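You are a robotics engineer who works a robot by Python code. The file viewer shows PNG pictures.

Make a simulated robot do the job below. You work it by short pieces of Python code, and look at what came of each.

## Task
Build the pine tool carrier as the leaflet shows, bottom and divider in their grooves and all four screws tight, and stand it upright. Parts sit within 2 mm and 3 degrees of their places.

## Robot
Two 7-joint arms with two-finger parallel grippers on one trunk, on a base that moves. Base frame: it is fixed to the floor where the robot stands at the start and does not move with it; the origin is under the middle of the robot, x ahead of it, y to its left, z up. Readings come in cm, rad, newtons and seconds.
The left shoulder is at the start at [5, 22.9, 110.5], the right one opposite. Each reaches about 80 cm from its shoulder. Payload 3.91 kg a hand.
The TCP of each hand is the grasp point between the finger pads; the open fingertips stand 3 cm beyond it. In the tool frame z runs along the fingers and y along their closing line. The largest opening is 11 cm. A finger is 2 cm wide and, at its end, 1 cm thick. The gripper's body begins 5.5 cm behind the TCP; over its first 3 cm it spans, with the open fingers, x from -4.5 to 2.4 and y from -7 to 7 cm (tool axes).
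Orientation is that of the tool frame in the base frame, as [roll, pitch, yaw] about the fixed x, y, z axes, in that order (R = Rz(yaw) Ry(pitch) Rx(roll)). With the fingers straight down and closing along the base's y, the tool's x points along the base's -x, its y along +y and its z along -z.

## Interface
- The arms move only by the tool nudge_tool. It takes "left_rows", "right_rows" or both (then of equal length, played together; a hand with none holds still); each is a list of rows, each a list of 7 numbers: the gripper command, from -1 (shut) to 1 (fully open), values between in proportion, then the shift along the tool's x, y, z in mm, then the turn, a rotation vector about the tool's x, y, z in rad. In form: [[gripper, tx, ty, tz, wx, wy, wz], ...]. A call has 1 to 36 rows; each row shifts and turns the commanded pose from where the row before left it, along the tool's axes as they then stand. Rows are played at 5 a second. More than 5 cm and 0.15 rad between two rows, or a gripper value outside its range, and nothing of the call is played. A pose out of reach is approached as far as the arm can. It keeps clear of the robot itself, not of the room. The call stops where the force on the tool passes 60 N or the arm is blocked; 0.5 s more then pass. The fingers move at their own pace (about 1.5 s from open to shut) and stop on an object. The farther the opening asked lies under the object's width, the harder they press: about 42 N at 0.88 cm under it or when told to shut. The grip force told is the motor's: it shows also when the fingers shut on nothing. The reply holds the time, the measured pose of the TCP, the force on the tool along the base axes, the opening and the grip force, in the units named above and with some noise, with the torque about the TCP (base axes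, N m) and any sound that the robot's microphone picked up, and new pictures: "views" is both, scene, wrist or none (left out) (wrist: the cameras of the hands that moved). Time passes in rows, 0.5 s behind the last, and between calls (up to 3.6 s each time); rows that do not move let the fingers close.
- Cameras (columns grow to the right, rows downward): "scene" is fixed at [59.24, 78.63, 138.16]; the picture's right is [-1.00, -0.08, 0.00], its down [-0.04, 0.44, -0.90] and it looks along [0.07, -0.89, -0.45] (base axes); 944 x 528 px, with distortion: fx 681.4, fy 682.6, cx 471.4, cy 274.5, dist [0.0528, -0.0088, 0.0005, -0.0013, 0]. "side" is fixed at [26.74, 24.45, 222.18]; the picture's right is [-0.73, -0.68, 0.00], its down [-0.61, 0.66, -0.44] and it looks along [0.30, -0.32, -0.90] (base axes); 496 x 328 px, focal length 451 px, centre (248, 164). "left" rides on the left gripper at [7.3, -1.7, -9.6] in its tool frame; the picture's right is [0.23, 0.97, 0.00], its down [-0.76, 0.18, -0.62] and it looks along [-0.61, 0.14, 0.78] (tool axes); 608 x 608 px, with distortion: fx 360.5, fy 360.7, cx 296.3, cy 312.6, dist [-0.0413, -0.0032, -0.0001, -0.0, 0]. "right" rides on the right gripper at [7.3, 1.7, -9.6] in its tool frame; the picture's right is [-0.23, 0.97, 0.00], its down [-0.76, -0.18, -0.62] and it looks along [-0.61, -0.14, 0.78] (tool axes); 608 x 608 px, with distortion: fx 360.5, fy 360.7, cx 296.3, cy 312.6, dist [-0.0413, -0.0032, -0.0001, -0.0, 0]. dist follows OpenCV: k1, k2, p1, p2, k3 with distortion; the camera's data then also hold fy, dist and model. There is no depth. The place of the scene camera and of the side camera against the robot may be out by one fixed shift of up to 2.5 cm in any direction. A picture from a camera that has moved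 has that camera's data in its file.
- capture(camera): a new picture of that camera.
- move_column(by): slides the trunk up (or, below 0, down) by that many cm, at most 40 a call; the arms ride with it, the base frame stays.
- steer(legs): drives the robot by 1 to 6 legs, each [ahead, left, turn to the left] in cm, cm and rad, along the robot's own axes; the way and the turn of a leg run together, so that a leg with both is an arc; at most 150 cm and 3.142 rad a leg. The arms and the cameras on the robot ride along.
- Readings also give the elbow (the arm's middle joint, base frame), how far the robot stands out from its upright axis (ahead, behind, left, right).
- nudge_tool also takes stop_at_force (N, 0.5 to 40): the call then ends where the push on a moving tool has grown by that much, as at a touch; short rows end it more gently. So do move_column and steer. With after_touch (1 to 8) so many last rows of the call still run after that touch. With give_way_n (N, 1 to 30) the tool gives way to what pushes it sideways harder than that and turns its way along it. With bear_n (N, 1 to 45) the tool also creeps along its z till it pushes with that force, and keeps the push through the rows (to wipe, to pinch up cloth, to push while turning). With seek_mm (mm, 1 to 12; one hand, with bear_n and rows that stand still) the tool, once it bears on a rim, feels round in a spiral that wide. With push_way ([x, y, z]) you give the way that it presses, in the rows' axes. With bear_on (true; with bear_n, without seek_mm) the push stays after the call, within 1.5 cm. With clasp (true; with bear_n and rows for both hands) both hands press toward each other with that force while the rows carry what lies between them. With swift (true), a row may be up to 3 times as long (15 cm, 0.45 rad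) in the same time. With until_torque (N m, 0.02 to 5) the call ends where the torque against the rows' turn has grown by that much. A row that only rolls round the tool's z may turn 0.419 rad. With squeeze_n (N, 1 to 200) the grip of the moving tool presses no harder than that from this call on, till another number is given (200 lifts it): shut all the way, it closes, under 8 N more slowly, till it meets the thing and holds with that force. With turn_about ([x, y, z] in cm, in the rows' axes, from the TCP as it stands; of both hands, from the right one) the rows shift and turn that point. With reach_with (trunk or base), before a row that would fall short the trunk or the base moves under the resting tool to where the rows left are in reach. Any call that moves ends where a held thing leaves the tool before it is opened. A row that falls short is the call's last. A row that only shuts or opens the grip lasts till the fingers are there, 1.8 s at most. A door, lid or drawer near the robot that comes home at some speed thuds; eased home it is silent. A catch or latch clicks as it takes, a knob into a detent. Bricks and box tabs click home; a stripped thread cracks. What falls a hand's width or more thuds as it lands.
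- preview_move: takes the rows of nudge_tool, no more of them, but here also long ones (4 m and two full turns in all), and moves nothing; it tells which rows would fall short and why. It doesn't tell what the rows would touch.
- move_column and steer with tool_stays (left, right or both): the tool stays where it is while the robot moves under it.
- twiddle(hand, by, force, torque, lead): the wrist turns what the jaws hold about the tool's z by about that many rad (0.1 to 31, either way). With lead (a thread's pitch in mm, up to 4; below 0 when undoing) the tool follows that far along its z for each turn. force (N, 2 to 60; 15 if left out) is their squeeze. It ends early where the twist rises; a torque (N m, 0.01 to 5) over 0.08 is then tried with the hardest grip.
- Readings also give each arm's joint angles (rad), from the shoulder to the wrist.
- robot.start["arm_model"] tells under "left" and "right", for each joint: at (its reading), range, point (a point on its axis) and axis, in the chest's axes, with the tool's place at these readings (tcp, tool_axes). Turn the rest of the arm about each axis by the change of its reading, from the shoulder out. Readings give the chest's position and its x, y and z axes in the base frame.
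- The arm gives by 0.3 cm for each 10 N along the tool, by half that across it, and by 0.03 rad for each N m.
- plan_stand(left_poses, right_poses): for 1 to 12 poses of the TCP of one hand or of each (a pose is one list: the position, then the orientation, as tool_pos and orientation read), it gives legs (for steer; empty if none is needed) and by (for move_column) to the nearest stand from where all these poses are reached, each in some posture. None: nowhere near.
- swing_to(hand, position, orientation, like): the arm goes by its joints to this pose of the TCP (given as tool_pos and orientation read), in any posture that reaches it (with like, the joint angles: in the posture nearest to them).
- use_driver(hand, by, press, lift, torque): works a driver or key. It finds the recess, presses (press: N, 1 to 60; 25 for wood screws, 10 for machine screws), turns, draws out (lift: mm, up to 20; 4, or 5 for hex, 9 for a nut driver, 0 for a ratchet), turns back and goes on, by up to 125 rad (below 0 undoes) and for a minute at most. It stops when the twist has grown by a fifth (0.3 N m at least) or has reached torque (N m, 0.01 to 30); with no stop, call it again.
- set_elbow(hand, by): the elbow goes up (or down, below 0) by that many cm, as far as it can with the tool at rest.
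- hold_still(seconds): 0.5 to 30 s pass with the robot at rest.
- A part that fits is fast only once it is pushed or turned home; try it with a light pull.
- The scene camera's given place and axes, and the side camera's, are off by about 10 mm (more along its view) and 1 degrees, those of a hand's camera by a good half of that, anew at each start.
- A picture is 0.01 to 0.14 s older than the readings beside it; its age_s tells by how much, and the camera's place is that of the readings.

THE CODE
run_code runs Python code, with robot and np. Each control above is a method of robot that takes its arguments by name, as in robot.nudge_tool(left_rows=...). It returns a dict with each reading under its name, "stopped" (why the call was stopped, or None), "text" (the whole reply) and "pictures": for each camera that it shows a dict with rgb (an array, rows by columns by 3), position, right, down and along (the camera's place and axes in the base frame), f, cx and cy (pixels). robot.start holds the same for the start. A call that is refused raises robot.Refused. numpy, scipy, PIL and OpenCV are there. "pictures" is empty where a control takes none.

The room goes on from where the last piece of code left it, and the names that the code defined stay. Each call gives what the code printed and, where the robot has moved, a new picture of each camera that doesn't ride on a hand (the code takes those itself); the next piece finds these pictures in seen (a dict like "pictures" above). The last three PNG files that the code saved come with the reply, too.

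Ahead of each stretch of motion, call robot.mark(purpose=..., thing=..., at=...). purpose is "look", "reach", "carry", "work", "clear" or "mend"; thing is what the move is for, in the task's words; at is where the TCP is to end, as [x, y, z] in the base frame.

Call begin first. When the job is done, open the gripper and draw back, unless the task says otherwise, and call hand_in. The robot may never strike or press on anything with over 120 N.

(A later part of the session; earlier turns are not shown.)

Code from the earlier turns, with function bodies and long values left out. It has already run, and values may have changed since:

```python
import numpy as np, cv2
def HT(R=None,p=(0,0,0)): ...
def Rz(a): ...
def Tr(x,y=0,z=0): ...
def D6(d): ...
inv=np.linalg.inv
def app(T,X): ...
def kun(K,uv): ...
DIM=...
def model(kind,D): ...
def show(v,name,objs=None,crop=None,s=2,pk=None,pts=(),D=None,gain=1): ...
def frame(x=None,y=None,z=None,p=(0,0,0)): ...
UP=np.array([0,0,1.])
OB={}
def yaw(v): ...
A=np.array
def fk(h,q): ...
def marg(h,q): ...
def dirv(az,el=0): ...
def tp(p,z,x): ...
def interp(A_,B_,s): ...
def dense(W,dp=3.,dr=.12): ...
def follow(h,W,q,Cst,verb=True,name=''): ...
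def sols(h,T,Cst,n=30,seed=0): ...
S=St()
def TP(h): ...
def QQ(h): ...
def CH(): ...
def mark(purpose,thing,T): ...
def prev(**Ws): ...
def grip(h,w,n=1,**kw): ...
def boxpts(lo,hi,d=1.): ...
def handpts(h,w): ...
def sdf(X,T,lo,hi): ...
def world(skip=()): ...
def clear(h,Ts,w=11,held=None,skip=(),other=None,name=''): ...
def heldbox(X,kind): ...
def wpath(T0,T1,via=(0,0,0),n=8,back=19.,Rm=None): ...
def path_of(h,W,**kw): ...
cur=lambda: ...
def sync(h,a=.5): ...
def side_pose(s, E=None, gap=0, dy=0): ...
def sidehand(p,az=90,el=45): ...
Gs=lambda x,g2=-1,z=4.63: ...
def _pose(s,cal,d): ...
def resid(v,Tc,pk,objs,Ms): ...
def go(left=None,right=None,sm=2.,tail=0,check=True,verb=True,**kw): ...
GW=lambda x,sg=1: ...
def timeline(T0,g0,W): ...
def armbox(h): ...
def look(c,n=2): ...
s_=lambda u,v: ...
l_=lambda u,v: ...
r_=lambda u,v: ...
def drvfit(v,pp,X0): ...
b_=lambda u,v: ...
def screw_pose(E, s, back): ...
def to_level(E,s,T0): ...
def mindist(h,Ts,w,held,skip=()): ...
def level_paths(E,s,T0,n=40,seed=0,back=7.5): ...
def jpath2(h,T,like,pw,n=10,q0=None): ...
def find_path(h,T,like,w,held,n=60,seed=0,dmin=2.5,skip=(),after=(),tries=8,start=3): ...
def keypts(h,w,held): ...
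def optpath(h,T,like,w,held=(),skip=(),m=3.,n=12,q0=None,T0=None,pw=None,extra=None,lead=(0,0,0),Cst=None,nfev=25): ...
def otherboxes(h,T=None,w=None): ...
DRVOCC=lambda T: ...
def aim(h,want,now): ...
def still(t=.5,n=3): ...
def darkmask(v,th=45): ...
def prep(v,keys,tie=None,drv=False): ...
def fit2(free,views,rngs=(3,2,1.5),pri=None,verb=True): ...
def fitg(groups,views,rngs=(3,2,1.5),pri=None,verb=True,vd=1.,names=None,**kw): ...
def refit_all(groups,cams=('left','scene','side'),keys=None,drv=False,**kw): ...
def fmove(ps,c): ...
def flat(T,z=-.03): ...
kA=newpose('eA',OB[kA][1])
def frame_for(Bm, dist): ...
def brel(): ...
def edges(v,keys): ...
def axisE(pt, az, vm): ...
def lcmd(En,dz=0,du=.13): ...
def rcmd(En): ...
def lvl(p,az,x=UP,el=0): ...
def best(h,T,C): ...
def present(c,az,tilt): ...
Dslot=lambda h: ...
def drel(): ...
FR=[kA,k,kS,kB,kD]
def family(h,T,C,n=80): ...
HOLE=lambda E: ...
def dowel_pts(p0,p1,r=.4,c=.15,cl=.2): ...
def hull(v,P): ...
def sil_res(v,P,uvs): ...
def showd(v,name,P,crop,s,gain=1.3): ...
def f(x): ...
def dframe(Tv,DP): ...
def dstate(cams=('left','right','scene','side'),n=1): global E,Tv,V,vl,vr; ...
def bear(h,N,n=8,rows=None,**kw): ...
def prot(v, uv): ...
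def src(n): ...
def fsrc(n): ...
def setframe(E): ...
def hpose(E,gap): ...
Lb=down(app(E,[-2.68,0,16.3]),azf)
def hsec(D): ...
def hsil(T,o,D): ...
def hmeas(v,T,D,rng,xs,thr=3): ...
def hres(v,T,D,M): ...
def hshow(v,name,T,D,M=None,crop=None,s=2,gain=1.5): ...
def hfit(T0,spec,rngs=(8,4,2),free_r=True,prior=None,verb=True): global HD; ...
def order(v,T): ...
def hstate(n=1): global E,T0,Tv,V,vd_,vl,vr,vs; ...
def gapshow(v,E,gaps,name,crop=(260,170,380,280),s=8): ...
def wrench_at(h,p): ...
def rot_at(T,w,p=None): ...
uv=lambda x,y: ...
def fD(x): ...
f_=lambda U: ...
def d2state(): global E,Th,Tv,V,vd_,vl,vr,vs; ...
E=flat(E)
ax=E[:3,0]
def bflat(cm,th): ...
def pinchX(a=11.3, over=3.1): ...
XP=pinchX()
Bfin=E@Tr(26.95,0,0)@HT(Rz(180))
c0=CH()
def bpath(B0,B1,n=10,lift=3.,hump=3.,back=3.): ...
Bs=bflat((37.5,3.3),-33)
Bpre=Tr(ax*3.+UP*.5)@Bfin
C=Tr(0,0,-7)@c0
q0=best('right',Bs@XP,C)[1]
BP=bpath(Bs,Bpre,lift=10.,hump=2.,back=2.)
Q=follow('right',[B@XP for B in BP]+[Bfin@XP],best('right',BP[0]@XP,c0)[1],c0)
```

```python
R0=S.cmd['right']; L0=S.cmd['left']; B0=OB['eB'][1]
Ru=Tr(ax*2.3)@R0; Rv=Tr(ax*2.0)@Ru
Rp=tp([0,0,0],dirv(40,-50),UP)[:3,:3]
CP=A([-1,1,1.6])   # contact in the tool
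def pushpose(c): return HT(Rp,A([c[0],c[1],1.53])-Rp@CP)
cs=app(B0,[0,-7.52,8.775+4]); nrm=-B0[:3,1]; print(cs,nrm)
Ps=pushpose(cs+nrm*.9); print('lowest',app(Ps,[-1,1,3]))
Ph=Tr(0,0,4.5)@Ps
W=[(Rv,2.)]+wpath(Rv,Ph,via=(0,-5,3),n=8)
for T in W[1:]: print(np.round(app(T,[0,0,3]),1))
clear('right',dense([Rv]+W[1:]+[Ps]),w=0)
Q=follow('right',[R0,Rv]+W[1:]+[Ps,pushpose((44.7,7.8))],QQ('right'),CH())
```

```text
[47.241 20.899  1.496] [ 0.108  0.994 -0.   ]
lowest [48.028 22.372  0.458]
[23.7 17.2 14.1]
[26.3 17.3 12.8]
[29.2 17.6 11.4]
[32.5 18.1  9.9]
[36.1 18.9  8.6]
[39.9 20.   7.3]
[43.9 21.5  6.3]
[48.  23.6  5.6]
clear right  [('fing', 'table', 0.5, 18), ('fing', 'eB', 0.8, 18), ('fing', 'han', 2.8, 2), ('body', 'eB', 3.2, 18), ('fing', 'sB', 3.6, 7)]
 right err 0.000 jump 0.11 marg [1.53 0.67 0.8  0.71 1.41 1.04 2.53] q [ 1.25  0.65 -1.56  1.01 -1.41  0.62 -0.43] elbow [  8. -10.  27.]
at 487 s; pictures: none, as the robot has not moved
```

```python
mark('clear','dowel',Rv)
go(right=[(Ru,-5)],left=[(Tr(-ax*2.15-UP*.1)@L0,-5)],sm=1.)
mark('reach','end B',Ph)
go(right=W)
still(.5,1)
V=refit_all([(['eB'],'xyc'),(FR,'xyc')],cams=('left','right','scene','side'),rngs=(8,5,3,1.5)); vl,vr,vs,vd_=V; E=OB[kA][1]; print(vr.d)
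show(vr,'a.png',cur(),s=1.5); show(vd_,'b.png',cur(),crop=(250,50,420,200),s=6)
```

```text
preview 6 rows: every row is in reach
L [21.89 49.46 16.23] err [-0.04 -0.09 -0.04] [0.002 0.001 0.002] F [0.1 1.1 1. ] M [ 0.01 -0.03  0.04] w 5.06 0.1 q [ 1.74  0.72 -1.79  1.72 -1.46  1.45 -0.68]
R [21.46 16.33 15.17] err [-0.09  0.13 -0.02] [ 0.007 -0.003 -0.005] F [-0.2 -0.4 -1.4] M [-0.04  0.01  0.  ] w 0.02 31.4 q [ 1.05  1.06 -1.51  1.64  0.02  0.91 -0.48]
preview 15 rows: every row is in reach
R [46.15 22.51  7.86] err [-0.35  0.12 -0.04] [ 0.005 -0.002 -0.01 ] F [-0.2 -0.1 -0.7] M [ 0.02 -0.    0.  ] w 0.02 31.3 q [ 1.56  0.28 -2.1   0.88 -1.08  0.46 -0.19]
{'left': array([-0.3,  0.8,  0.5]), 'right': array([-0.4,  0.3, -0.2])}
fit [('left', 513, 0.3), ('right', 69, 0.03), ('scene', 159, 0.18), ('side', 93, 0.17)]
eB [33.662 14.814  1.496] -5.7 up [1. 0. 0.]
   sd xyc [0.063 0.065 0.002]
eA10 [21.839 46.928 -0.03 ] -90.56 up [0. 0. 1.]
   sd xyc [0.016 0.029 0.001]
[-0.007  0.011 -0.006  0.    -0.    -0.   ]
at 492 s; pictures: scene, side, a.png, b.png
```

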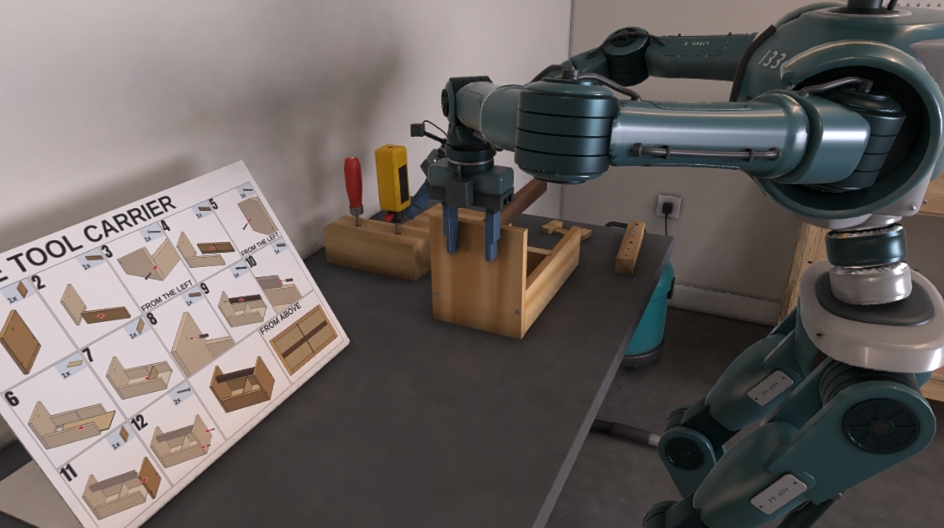

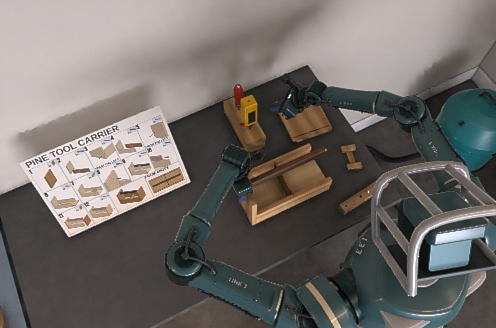

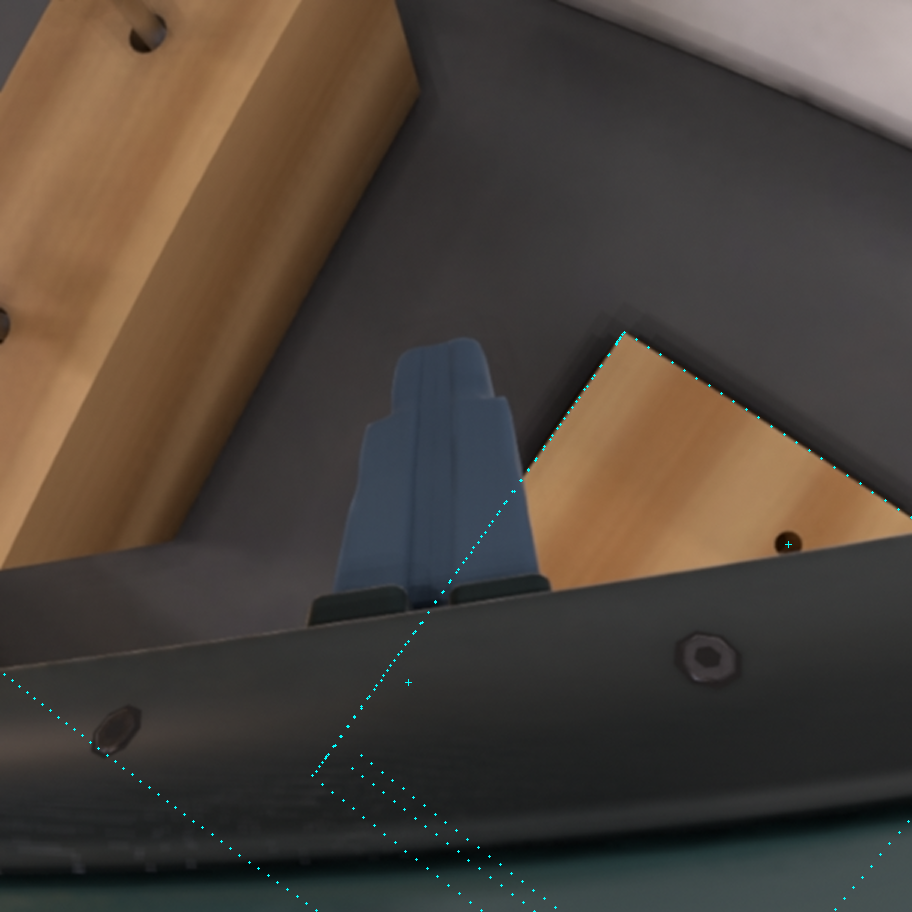

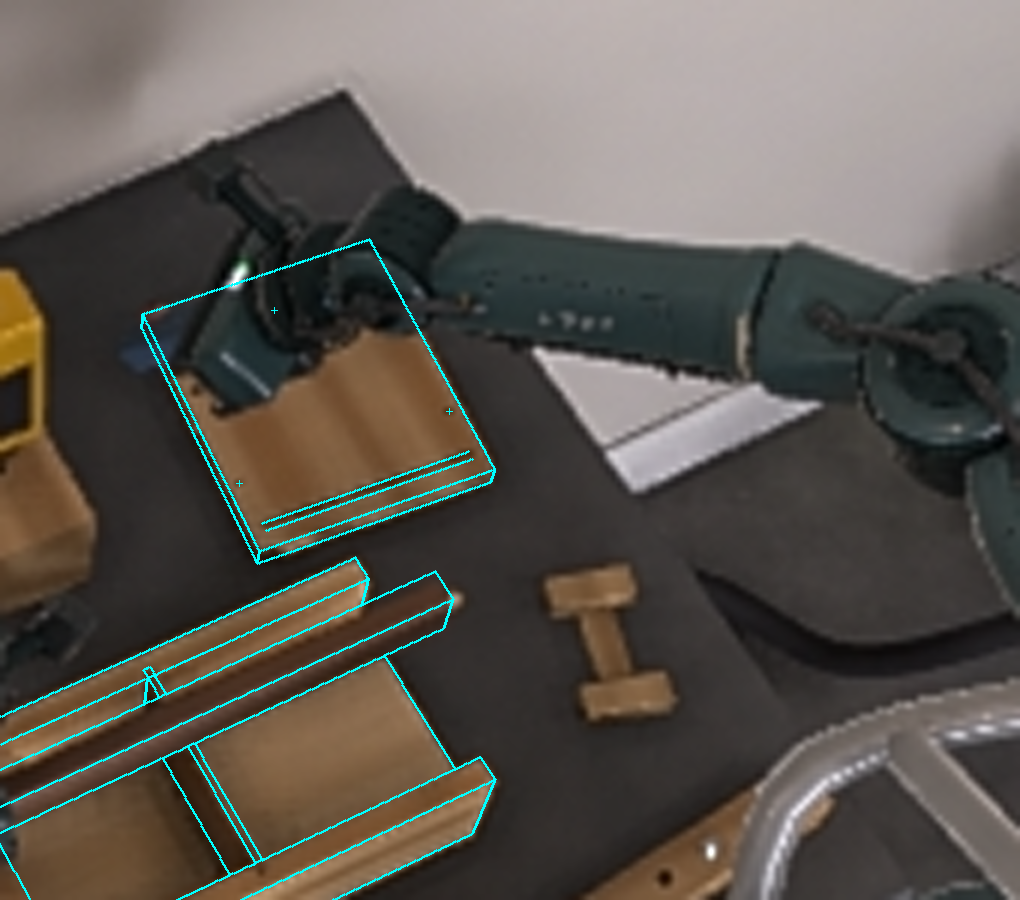

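```python
B0=OB['eB'][1]; cs=app(B0,[0,-7.52,8.775+4]); ce=A([44.7,7.8,1.5]); cm=cs+(ce-cs)*.6
Ps=Tr(.15,0,.05)@pushpose(cs+nrm*.9); Pm=Tr(0,0,.05)@pushpose(cm)
mark('reach','end B',Ps); go(right=[(Ps,2.)],verb=False)
mark('work','end B',Pm); go(right=[(Pm,.7)],stop_at_force=10)
def bguess(c,th): t=dirv(th); l=dirv(th+90); return bflat((c-4*t-7.52*l)[:2],th)
cnow=app(TP('right'),CP); print(cnow)
OB['eB']=('end',bguess(cnow,-18))
vr=look('right',2); vd_=look('side',2); show(vr,'a.png',cur(),s=1.5); show(vd_,'b.png',cur(),crop=(250,50,420,200),s=6)
```

```text
preview 5 rows: every row is in reach
preview 15 rows: every row is in reach
R [44.76 13.68  3.59] err [-0.06 -0.01  0.14] [ 0.007 -0.004 -0.007] F [-0.1  2.1  4.6] M [ 0.05 -0.05  0.02] w 0.02 31.3 q [ 1.46  0.5  -2.02  0.98 -1.08  0.42 -0.39]
[45.612 13.09   1.721]
at 497 s; pictures: scene, side, a.png, b.png
```

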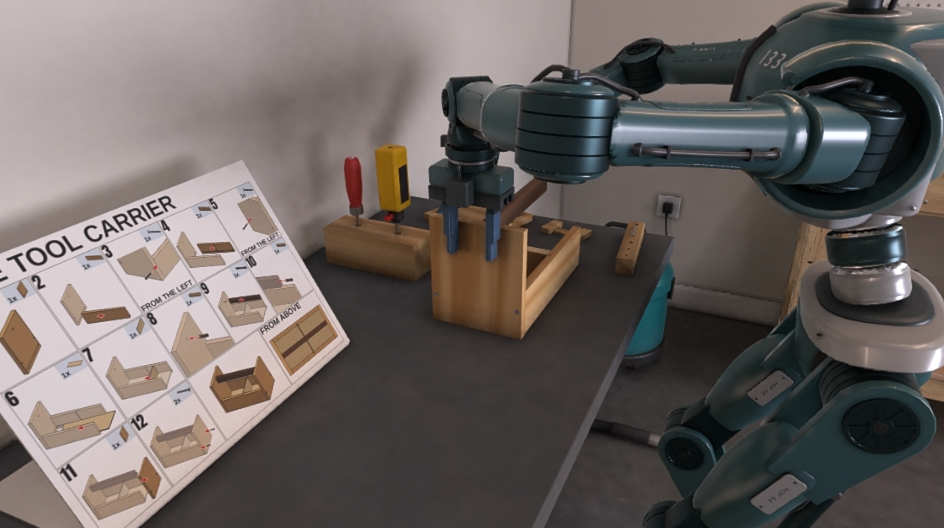

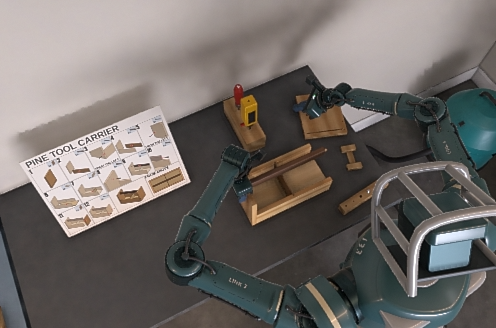

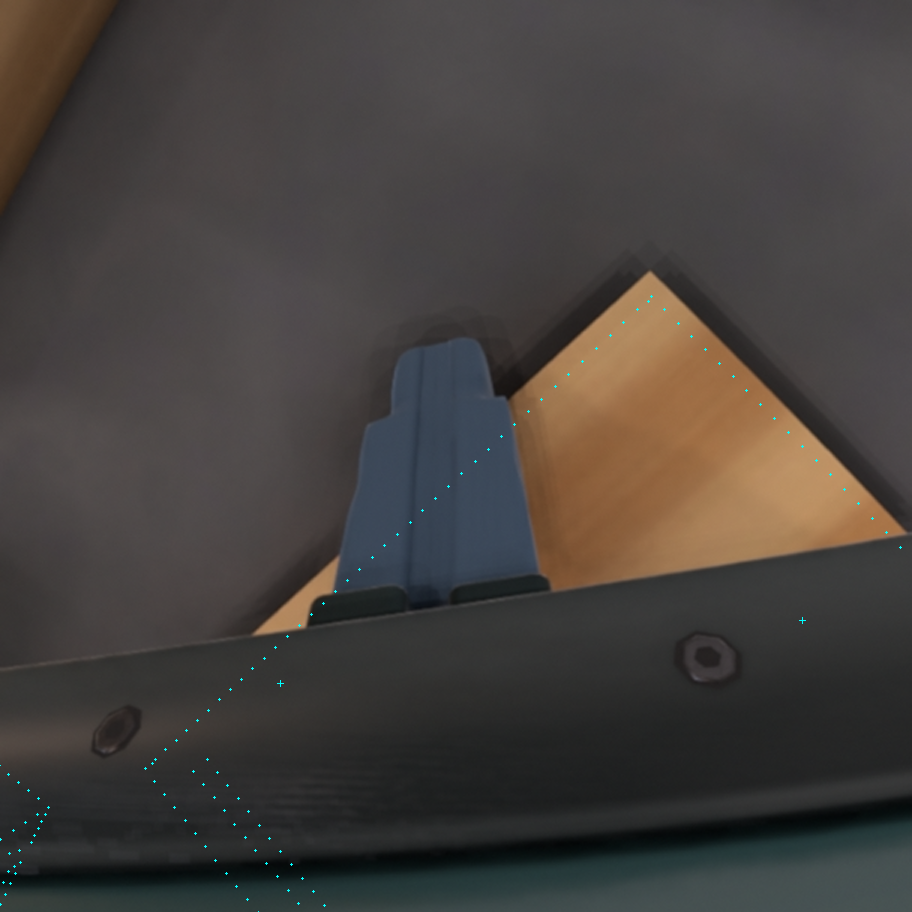

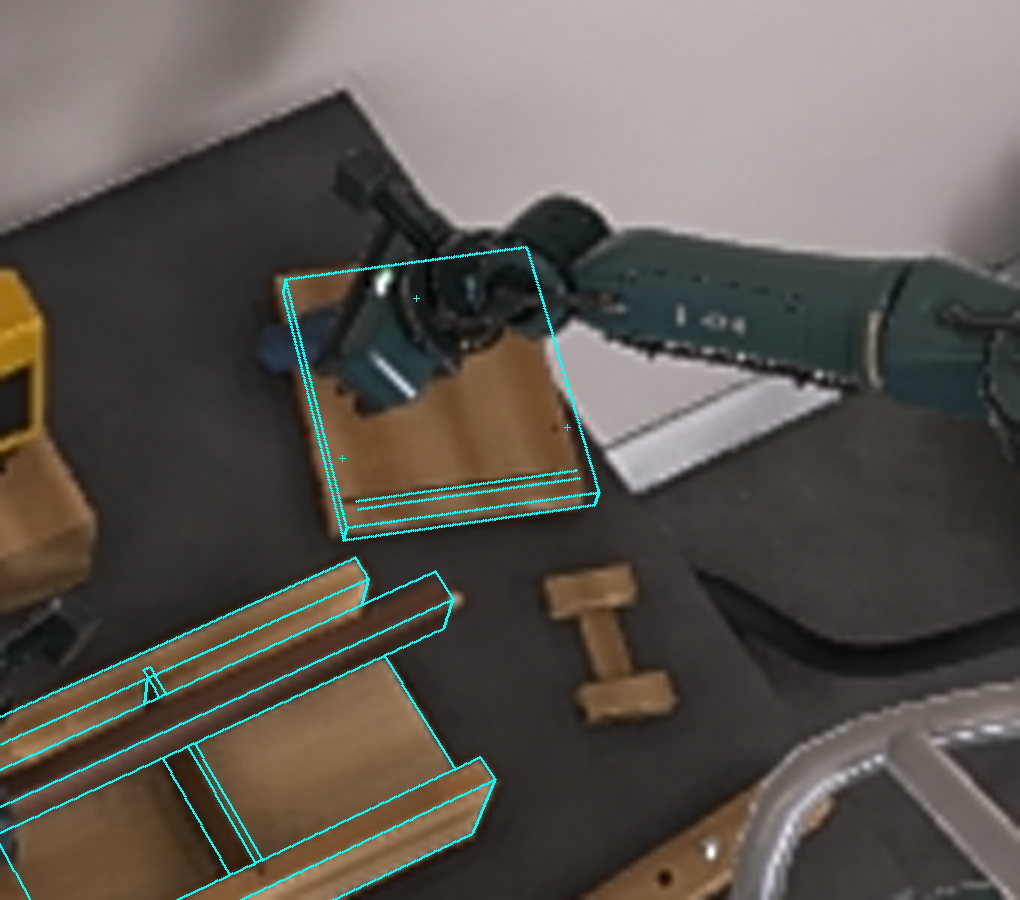

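```python
OB['eB']=('end',bguess(cnow+A([.1,.6,0]),-19.5))
V=refit_all([(['eB'],'xyc')],cams=('right','side'),rngs=(10,6,3,1.5)); vr,vd_=V; B1=OB['eB'][1]
print('cm',app(B1,[0,0,8.775]),'contact in board',app(inv(B1)@TP('right'),CP),'tip corner',app(inv(B1)@TP('right'),[-1,1,3]))
show(vr,'a.png',cur(),s=1.2); show(vd_,'b.png',cur(),crop=(250,50,420,200),s=6)
```

```text
fit [('right', 76, 0.04), ('side', 7, 0.21)]
eB [31.65  10.453  1.5  ] -18.72 up [1. 0. 0.]
   sd xyc [0.064 0.064 0.002]
cm [39.961  7.637  1.5  ] contact in board [ 0.221 -6.978 12.378] tip corner [-0.844 -7.753 12.852]
at 497 s; pictures: a.png, b.png
```

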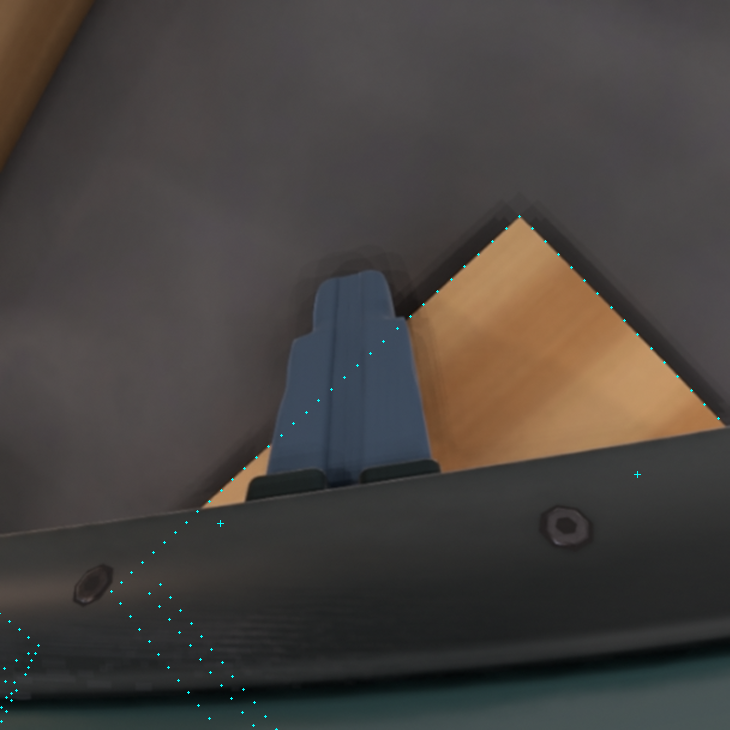

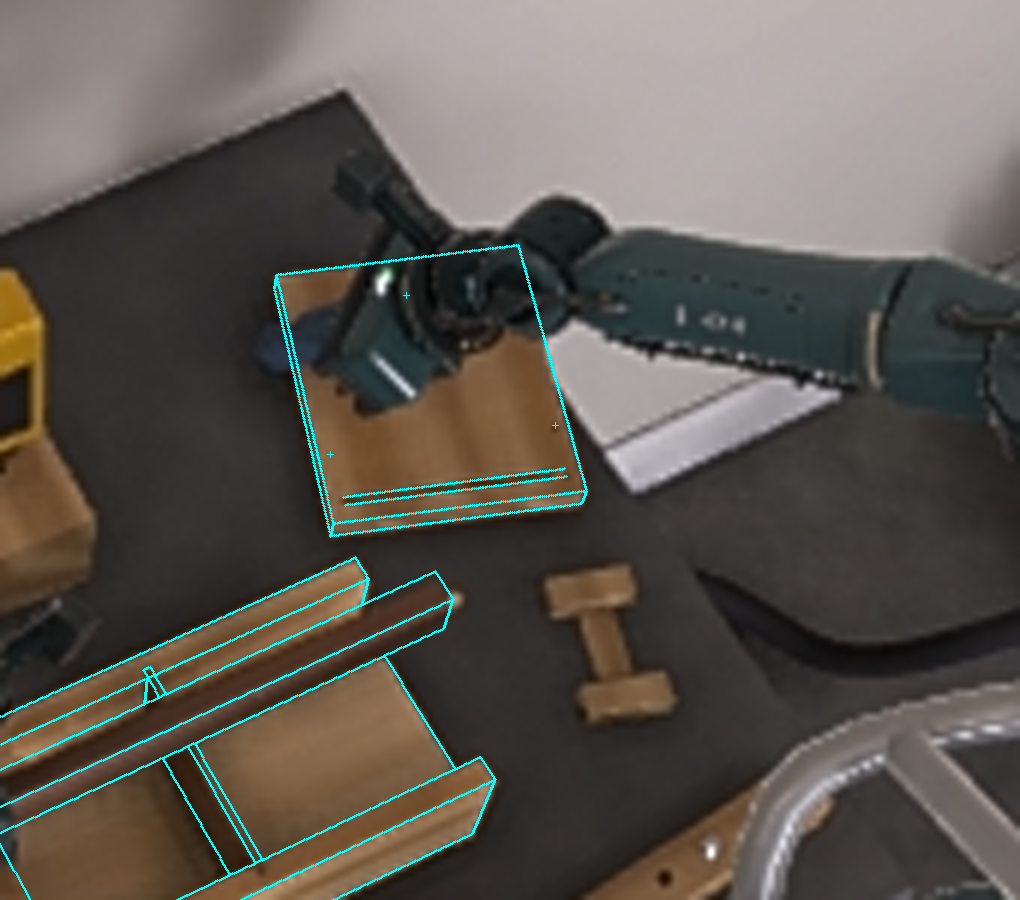

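```python
Pe=Tr(-1.0,-5.7,-.05)@S.cmd['right']
mark('work','end B',Pe); go(right=[(Pe,.7)],stop_at_force=10)
XC=inv(B1)@A([*cnow,1]); cnow=app(TP('right'),CP)
def bguess(c,th): t=dirv(th); l=dirv(th+90); return bflat((c-3.6*t-6.98*l)[:2],th)
OB['eB']=('end',bguess(cnow,-32))
vr=look('right',2); vd_=look('side',2); show(vr,'a.png',cur(),s=1.2); show(vd_,'b.png',cur(),crop=(250,50,420,200),s=6)
```

```text
preview 11 rows: every row is in reach
R [43.54  8.28  3.31] err [-0.28  0.29 -0.09] [ 0.006 -0.002 -0.01 ] F [1.2 0.9 2.7] M [ 0.03 -0.04  0.01] w 0.02 31.1 q [ 1.43  0.64 -1.95  1.03 -1.05  0.45 -0.52]
at 501 s; pictures: scene, side, a.png, b.png
```

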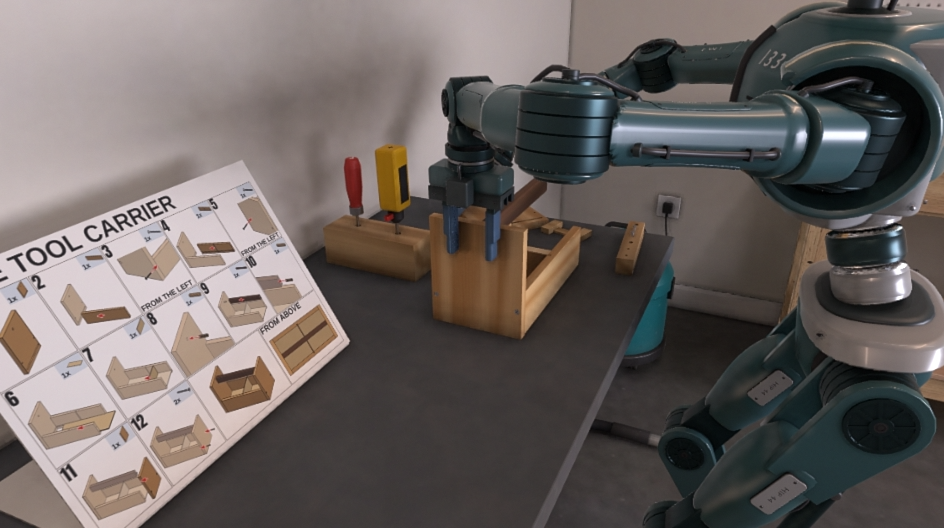

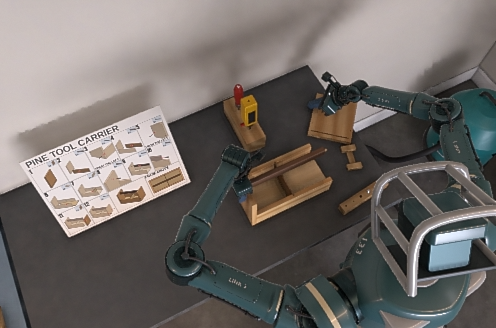

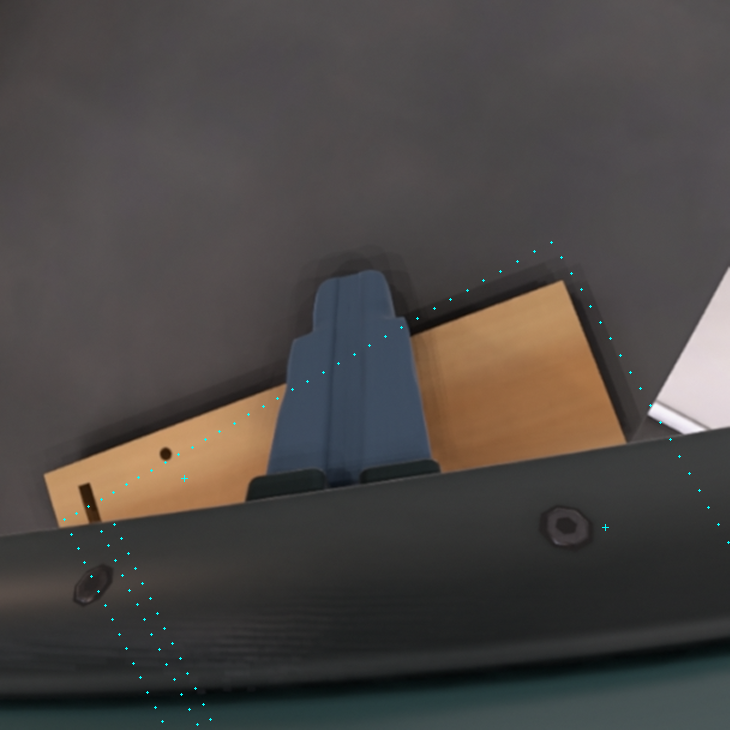

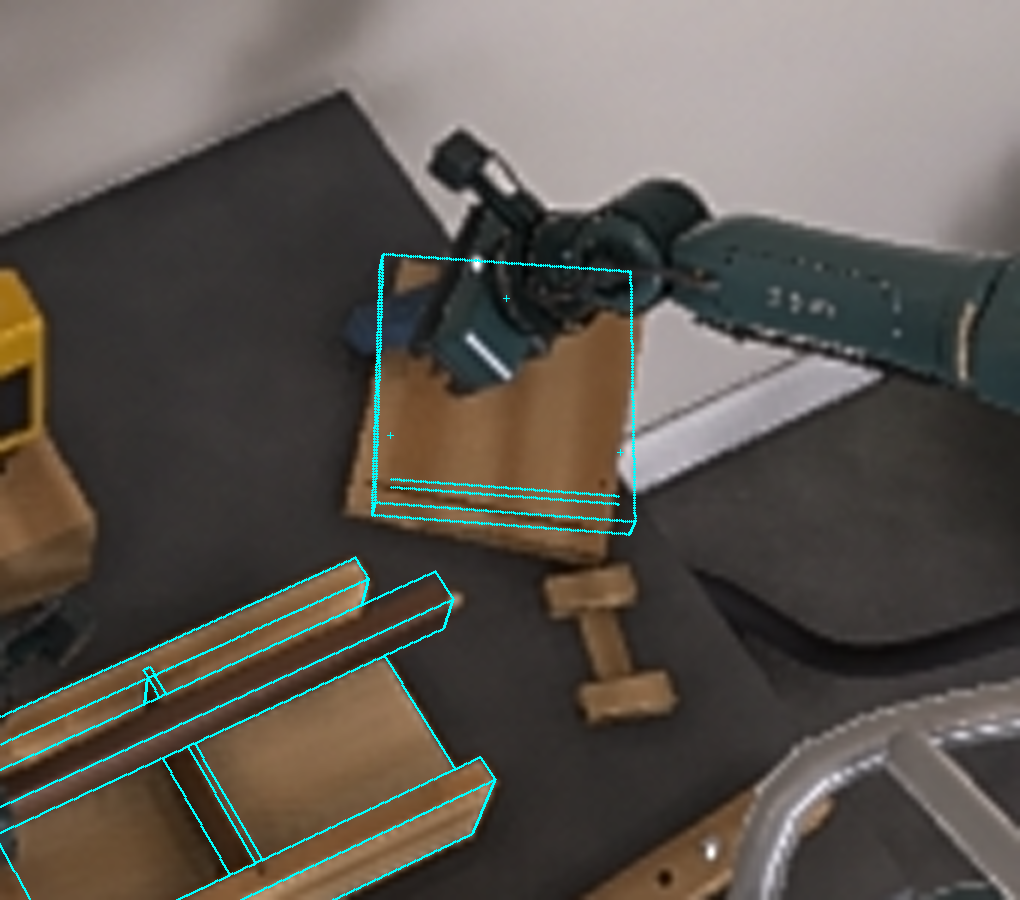

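```python
def onplane(v,uv,h):
    o=v.T[:3,3]; d=v.T[:3,:3]@kun(v.K,A([uv],float))[0]; return o+d*(h-o[2])/d[2]
c1=onplane(vr,A([563,281])/1.2,1.5); c2=onplane(vr,A([45,474])/1.2,1.5); print(c1,c2,np.linalg.norm(c1-c2),yaw(c1-c2))
th=yaw(c1-c2); OB['eB']=('end',bflat(((c1+c2)/2-7.52*dirv(th+90))[:2],th))
V=refit_all([(['eB'],'xyc')],cams=('right','side'),rngs=(6,3,1.5)); vr,vd_=V; B1=OB['eB'][1]
print('cm',app(B1,[0,0,8.775])); 
for c in [(-7.52,0),(7.52,0),(-7.52,17.55),(7.52,17.55)]: print(c,np.round(app(B1,[0,c[0],c[1]]),2))
for p in [(545,575),(630,565),(637,600),(550,612),(580,683),(668,672),(678,708),(588,720)]: print(np.round(onplane(vd_,(A(p)+.5)/6-.5+[250,50],1.15),1))
show(vr,'a.png',cur(),s=1.2); show(vd_,'b.png',None,crop=(300,110,380,180),s=12,gain=1.4)
for a,o in((11.3,3.1),(12.3,3.1),(12.3,3.5),(11.3,3.5)):
    T=B1@pinchX(a,o); print(a,o,'tip corners v',np.round(app(T,A([[-1,0,3],[1,0,3.]]))[:,1],2),'TCP',np.round(T[:3,3],1),[round(best('right',T,Tr(0,0,dz)@CH())[0],2) for dz in(0,-3,-6)])
```

```text
[48.222  4.607  1.5  ] [35.099 16.093  1.5  ] 17.4401352405278 -41.19477589173988
fit [('right', 108, 0.04), ('side', 15, 0.04)]
eB [30.091 10.505  1.5  ] -41.12 up [1. 0. 0.]
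   sd xyc [0.055 0.055 0.001]
cm [36.702  4.735  1.5  ]
(-7.52, 0) [35.04 16.17  1.5 ]
(7.52, 0) [25.15  4.84  1.5 ]
(-7.52, 17.55) [48.26  4.63  1.5 ]
(7.52, 17.55) [38.37 -6.7   1.5 ]
[25.7  8.3  1.2]
[24.   3.6  1.2]
[21.9  4.5  1.2]
[23.5  9.3  1.2]
[18.9 10.2  1.2]
[17.2  5.4  1.2]
[15.1  6.2  1.2]
[16.7 11.1  1.2]
11.3 3.1 tip corners v [ 0.4  -0.91] TCP [33.7 -2.5  0.8] [np.float64(0.45), np.float64(0.59), np.float64(0.71)]
12.3 3.1 tip corners v [-0.26 -1.57] TCP [34.5 -3.2  0.8] [np.float64(0.38), np.float64(0.53), np.float64(0.65)]
12.3 3.5 tip corners v [ 0.05 -1.27] TCP [34.7 -2.9  0.8] [np.float64(0.38), np.float64(0.53), np.float64(0.65)]
11.3 3.5 tip corners v [ 0.7  -0.61] TCP [34.  -2.2  0.8] [np.float64(0.45), np.float64(0.59), np.float64(0.71)]
at 501 s; pictures: a.png, b.png
```

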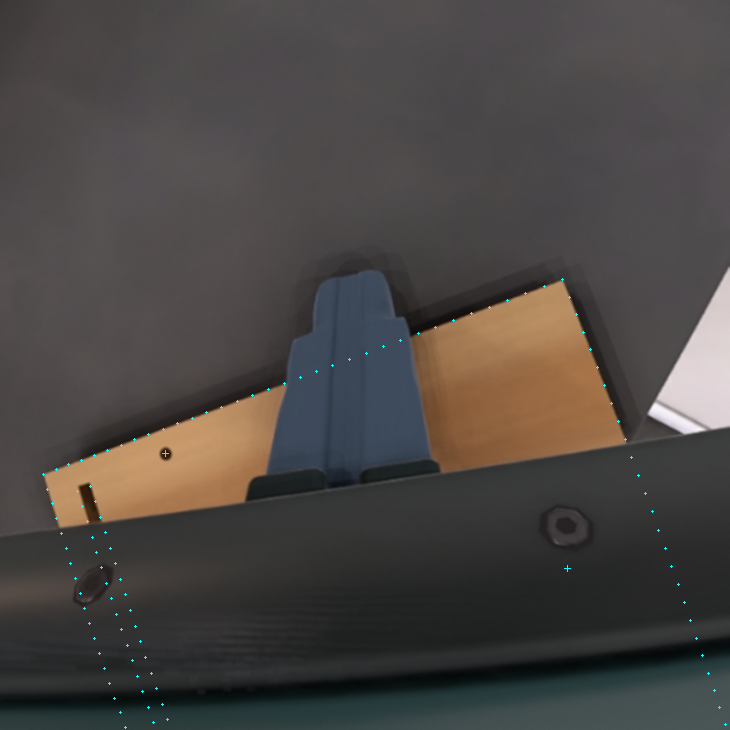

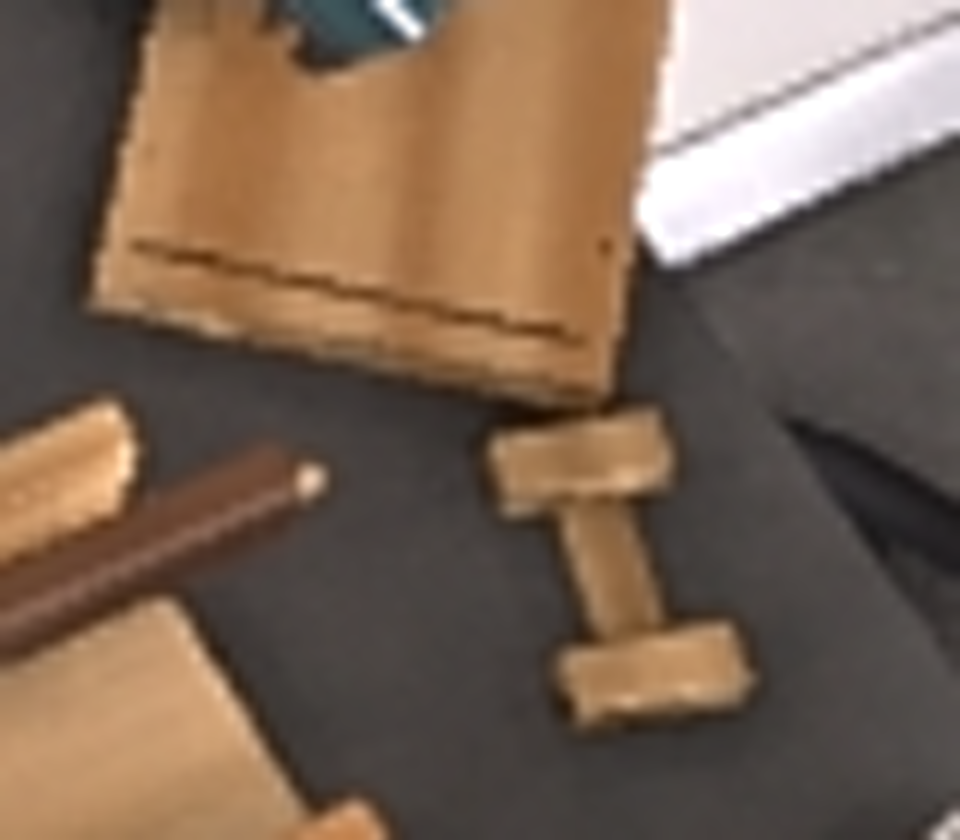

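```python
XP=pinchX(13.0,3.3); Tp=B1@XP; Tq=Tp@Tr(0,0,-5.5); print(Tp.round(2),np.round(app(Tp,A([[-1,0,3],[1,0,3.]]))[:,1],2))
R0=S.cmd['right']; Ra=Tr(.3,.5,3.2)@R0
def tpath(T0,T1,via,n=8,pw=1.,zpw=1.):
    out=[]
    for s in np.linspace(0,1,n+1)[1:]:
        p=T0[:3,3]*(1-s)+T1[:3,3]*s; p[2]=T0[2,3]+(T1[2,3]-T0[2,3])*s**zpw
        out.append(HT(interp(T0,T1,s**pw)[:3,:3],p+4*s*(1-s)*A(via,float)))
    return out
W=[(Ra,2.)]+[(T,4.,4.) for T in tpath(Ra,Tq,(-1,-3,1),n=10,pw=1.4,zpw=3.)]
Ts=path_of('right',W)
for T in Ts[::2]: print(np.round(T[:3,3],1),np.round(T[:3,2],2))
clear('right',Ts[2:],w=4); clear('right',[Tp],w=4)
Q=follow('right',[R0]+[w[0] for w in W]+[Tp],QQ('right'),CH())
E=OB[kA][1]; ax=E[:3,0]; Bfin=E@Tr(26.95,0,0)@HT(Rz(180)); Bpre=Tr(ax*3.+UP*.5)@Bfin
BP=bpath(B1,Bpre,lift=3.,hump=5.,back=2.)
Q=follow('right',[Tp]+[B@XP for B in BP]+[Bfin@XP],Q[-1],CH())
prev(right=W+[Tp]+[B@XP for B in BP]+[Bfin@XP])
Hb={'H':(HT(Rz(-19.5),(20.3,7.3,0)),A([-4.7,-2.6,0]),A([4.7,2.6,1.2]))}
m_=model('end',DIM); Pb=boxpts(m_['lo'],m_['hi'])
for B in BP: X=app(B,Pb); print(np.round(app(B,[0,0,8.8]),1),'low %.1f'%X[:,2].min(),'H %.1f'%sdf(X,*Hb['H']).min(),'frame %.1f'%min(sdf(X,*b).min() for q,b in world().items() if q in('sA','sB','bot','han')))
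clear('right',dense([B@XP for B in BP]),w=1.5,skip=('eB',))
```

```text
[[ 0.75  0.    0.66 35.14]
 [-0.66  0.    0.75 -3.48]
 [ 0.   -1.    0.    0.75]
 [ 0.    0.    0.    1.  ]] [-0.56 -1.88]
[43.8  8.   3.4] [ 0.49  0.41 -0.77]
[43.9  8.1  5.2] [ 0.49  0.41 -0.77]
[41.7  4.5  7.1] [ 0.48  0.48 -0.73]
[38.8  0.2  7.2] [ 0.47  0.6  -0.65]
[36.8 -2.6  6.8] [ 0.48  0.7  -0.54]
[35.1 -4.6  5.9] [ 0.5   0.76 -0.41]
[33.7 -6.   4.6] [ 0.54  0.8  -0.27]
[32.6 -7.   2.9] [ 0.6   0.79 -0.13]
[31.7 -7.5  1. ] [ 0.65  0.76 -0.02]
clear right  [('fing', 'eB', -0.1, 9), ('fing', 'table', 2.3, 0), ('body', 'eB', 4.9, 4)]
clear right  [('fing', 'table', 0.6, 0), ('fing', 'eB', 1.2, 0), ('body', 'table', 4.7, 0), ('body', 'eB', 5.2, 0)]
 right err 0.000 jump 0.09 marg [1.52 1.04 0.67 0.74 1.66 0.92 2.23] q [ 0.62  0.8  -1.02  0.77  0.09  1.02 -0.68] elbow [ -2. -15.  17.]
 right err 0.000 jump 0.20 marg [0.88 0.74 1.55 0.06 1.58 0.98 1.06] q [-0.22  0.34 -0.78  2.27 -1.28 -0.97 -1.94] elbow [-22.  -4.   6.]
preview 33 rows: every row is in reach
[36.7  4.7  4.5] low 3.0 H 2.0 frame 7.0
[35.2  5.3  6.8] low 3.6 H 3.2 frame 6.0
[33.6  6.   8.8] low 3.9 H 4.1 frame 5.2
[32.1  6.8 10.3] low 4.0 H 4.7 frame 4.6
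[30.5  7.8 11.4] low 3.8 H 4.9 frame 4.1
[29.  9. 12.] low 3.5 H 4.8 frame 3.7
[27.5 10.3 12.3] low 3.1 H 4.4 frame 3.5
[26.  11.8 12.1] low 2.6 H 3.8 frame 3.3
[24.5 13.4 11.6] low 2.0 H 3.2 frame 2.9
[23.  15.1 10.6] low 1.3 H 3.4 frame 2.6
[21.5 17.   9.3] low 0.5 H 4.2 frame 2.4
clear right  [('fing', 'table', 2.1, 0), ('fing', 'han', 4.0, 20), ('body', 'rack', 4.3, 20), ('body', 'table', 4.5, 1), ('fing', 'sA', 5.1, 20)]
at 501 s; pictures: scene, side
```

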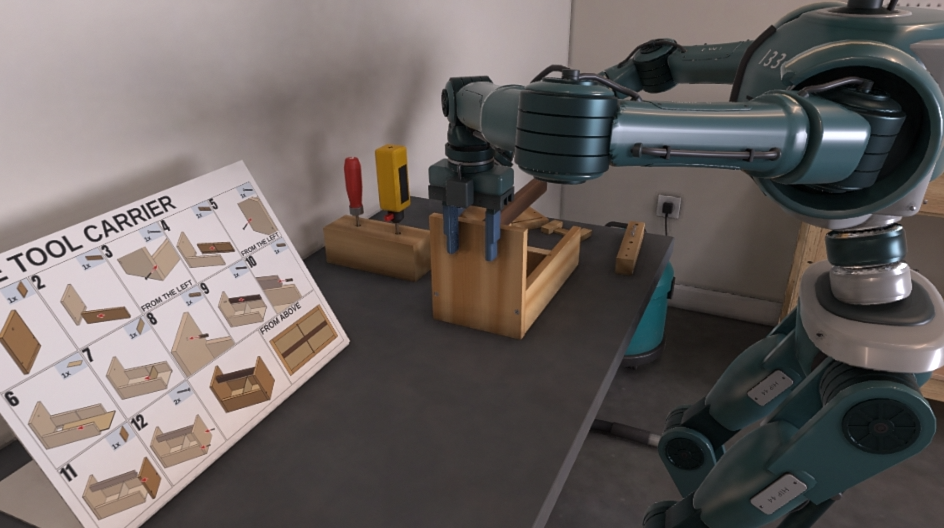

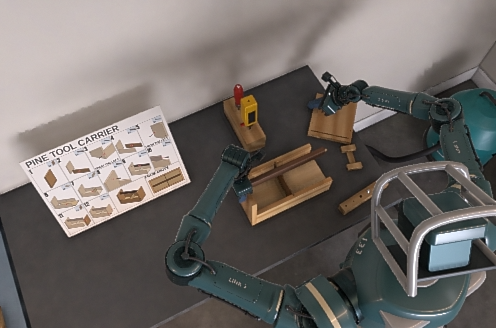

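```python
Tq=Tp@Tr(0,0,-6)
W=[(Ra,2.)]+[(T,4.,3.8) for T in tpath(Ra,Tq,(-2.2,-3.6,2.0),n=10,pw=1.3,zpw=3.)]
Ts=path_of('right',W); f_,b_=handpts('right',3.8); bx=world()['eB']
dmin=[round(float(sdf(app(T,f_),*bx).min()),1) for T in Ts]; print(dmin); clear('right',Ts[3:],w=3.8)
assert min(dmin[3:])>1.3
mark('reach','end B',Tq)
go(right=W)
still(.5,2)
V=refit_all([(['eB'],'xyc')],cams=('right','side','scene'),keys=['eB']+FR,rngs=(8,5,3,1.5)); vr,vd_,vs=V; B1=OB['eB'][1]; print(vr.d)
show(vr,'a.png',cur(),s=1.5,pts=[A([u,0,h]) for u in(26,30,34,38,42) for h in(0,-3)],gain=1.3)
```

```text
[-0.1, 0.0, 0.9, 2.1, 2.7, 3.0, 3.0, 2.8, 2.5, 2.1, 1.6, 1.3, 1.4, 1.7, 2.0, 2.4, 2.7, 2.9]
clear right  [('fing', 'eB', 1.3, 8), ('fing', 'table', 3.6, 0), ('body', 'eB', 5.6, 2)]
Traceback (most recent call last):
  File "code197", line 5, in <module>
    assert min(dmin[3:])>1.3
           ^^^^^^^^^^^^^^^^^
AssertionError
at 501 s; pictures: none, as the robot has not moved
```

```python
W=[(Ra,2.)]+[(T,4.,3.8) for T in tpath(Ra,Tq,(-2.5,-3.9,2.4),n=10,pw=1.3,zpw=3.)]
Ts=path_of('right',W)
dmin=[round(float(sdf(app(T,f_),*bx).min()),1) for T in Ts]; print(dmin)
assert min(dmin[3:])>1.3
mark('reach','end B',Tq)
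go(right=W)
still(.5,2)
V=refit_all([(['eB'],'xyc')],cams=('right','side','scene'),keys=['eB']+FR,rngs=(8,5,3,1.5)); vr,vd_,vs=V; B1=OB['eB'][1]; print(vr.d)
show(vr,'a.png',cur(),s=1.5,pts=[A([u,0,h]) for u in(26,30,34,38,42) for h in(0,-3)],gain=1.3)
```

```text
[-0.1, 0.0, 1.0, 2.2, 2.9, 3.2, 3.3, 3.2, 2.9, 2.5, 2.0, 1.8, 1.8, 1.9, 2.2, 2.5, 2.8, 2.9]
preview 17 rows: every row is in reach
R [30.92 -7.96  0.56] err [-0.27  0.05 -0.19] [ 0.007 -0.005 -0.002] F [-0.  -0.8  0. ] M [ 0.   -0.01  0.  ] w 3.81 0.1 q [ 0.65  0.95 -1.31  0.83  0.4   1.13 -0.81]
{'left': array([-0.2,  1.1,  0.3]), 'right': array([0.4, 0.3, 0.1])}
fit [('right', 246, 0.22), ('side', 118, 0.17), ('scene', 176, 0.19)]
eB [30.088 10.313  1.5  ] -41.02 up [1. 0. 0.]
   sd xyc [0.043 0.053 0.002]
[-0.009 -0.042  0.056 -0.    -0.    -0.001]
at 505 s; pictures: scene, side, a.png
```

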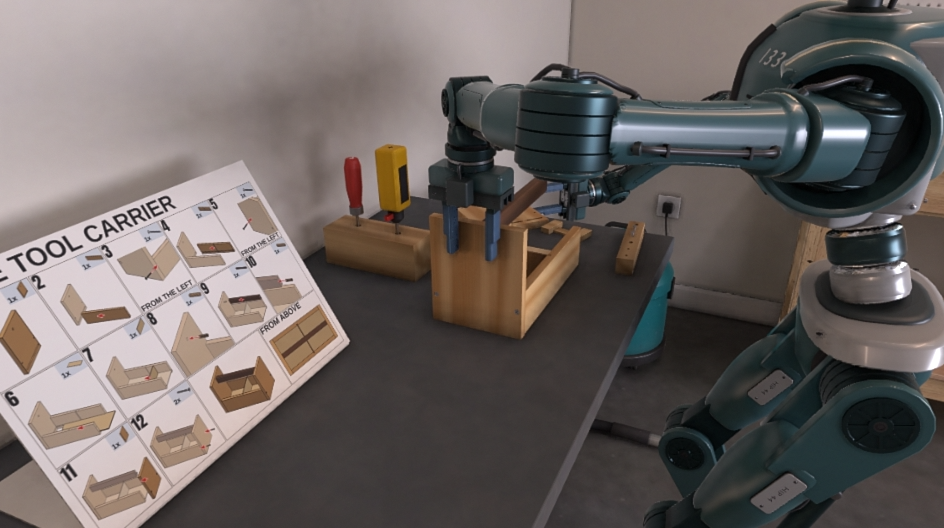

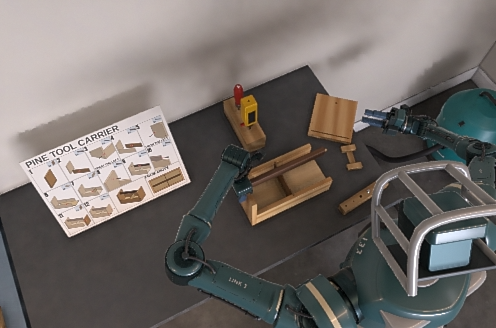

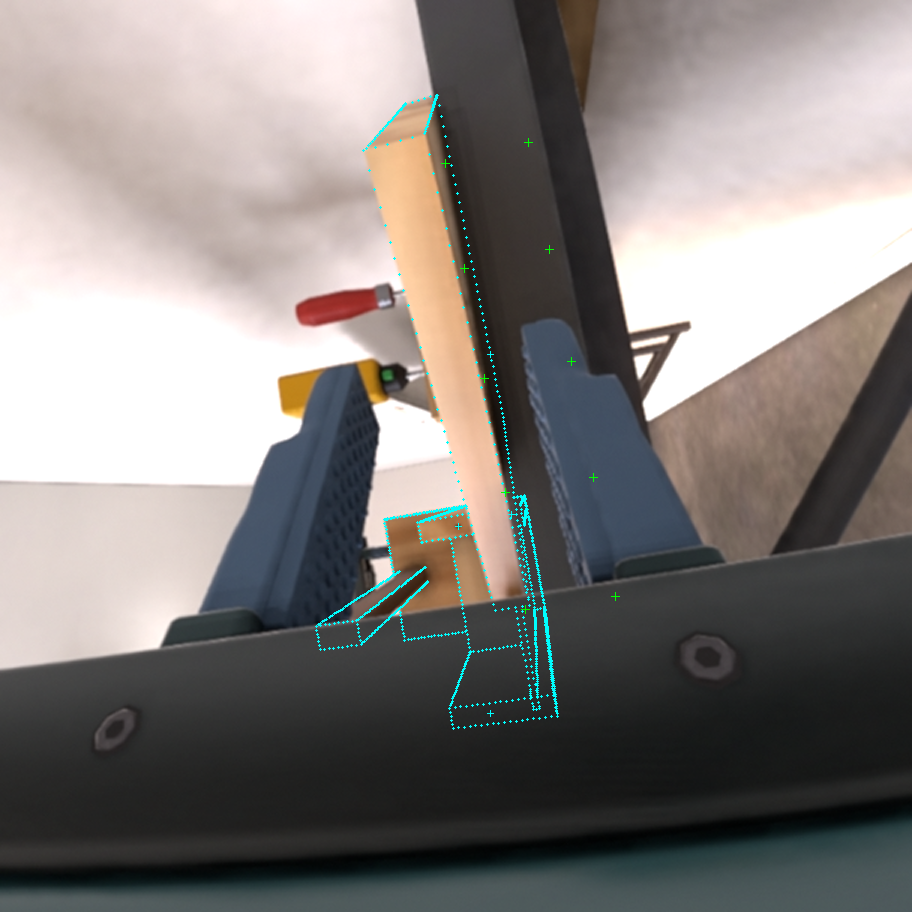

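```python
Tv=vr.tool@D6(vr.d); Tp=Tr(0,0,.06)@B1@pinchX(13.0,3.4); print(np.round(app(Tp,A([[-1,0,3],[1,0,3.]]))[:,1],2))
mark('reach','end B',Tp)
go(right=[(aim('right',Tp,Tv),1.5)],stop_at_force=4)
grip('right',0.)
V=refit_all([(['eB'],'xyzabc')],cams=('right','side','scene'),keys=['eB']+FR,rngs=(8,5,3,1.5)); vr,vd_,vs=V; B1=OB['eB'][1]; Tv=vr.tool@D6(vr.d)
XB=inv(Tv)@B1; print(XB.round(3))
show(vr,'a.png',cur(),s=1.5,gain=1.3)
```

```text
[-0.67 -1.98]
preview 7 rows: every row is in reach
R [35.11 -3.51  0.69] err [-0.37  0.19 -0.24] [ 0.005 -0.005 -0.003] F [-0.2 -0.1  0.1] M [ 0.   -0.01  0.  ] w 3.81 0.0 q [ 0.74  0.83 -1.31  0.76  0.35  1.05 -0.77]
STOP: None {'left_mean force': [0.33, 0.89, 0.33], 'right_mean force': [-0.28, 0.18, 0.17]}
R [35.1  -3.5   0.68] err [-0.37  0.2  -0.25] [ 0.007 -0.006 -0.003] F [1.  0.5 0.5] M [ 0.04 -0.08  0.02] w 1.49 41.8 q [ 0.74  0.83 -1.31  0.76  0.35  1.05 -0.77]
fit [('right', 120, 0.1), ('side', 114, 0.16), ('scene', 177, 0.19)]
eB [29.774 10.234  1.569] -40.08 up [ 1.    -0.025  0.   ]
   sd xyzabc [0.061 0.06  0.055 0.002 0.002 0.002]
[[ -0.002   0.017   1.    -13.05 ]
 [ -1.      0.023  -0.002  -0.857]
 [ -0.023  -1.      0.017   6.797]
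 [  0.      0.      0.      1.   ]]
at 509 s; pictures: scene, side, a.png
```

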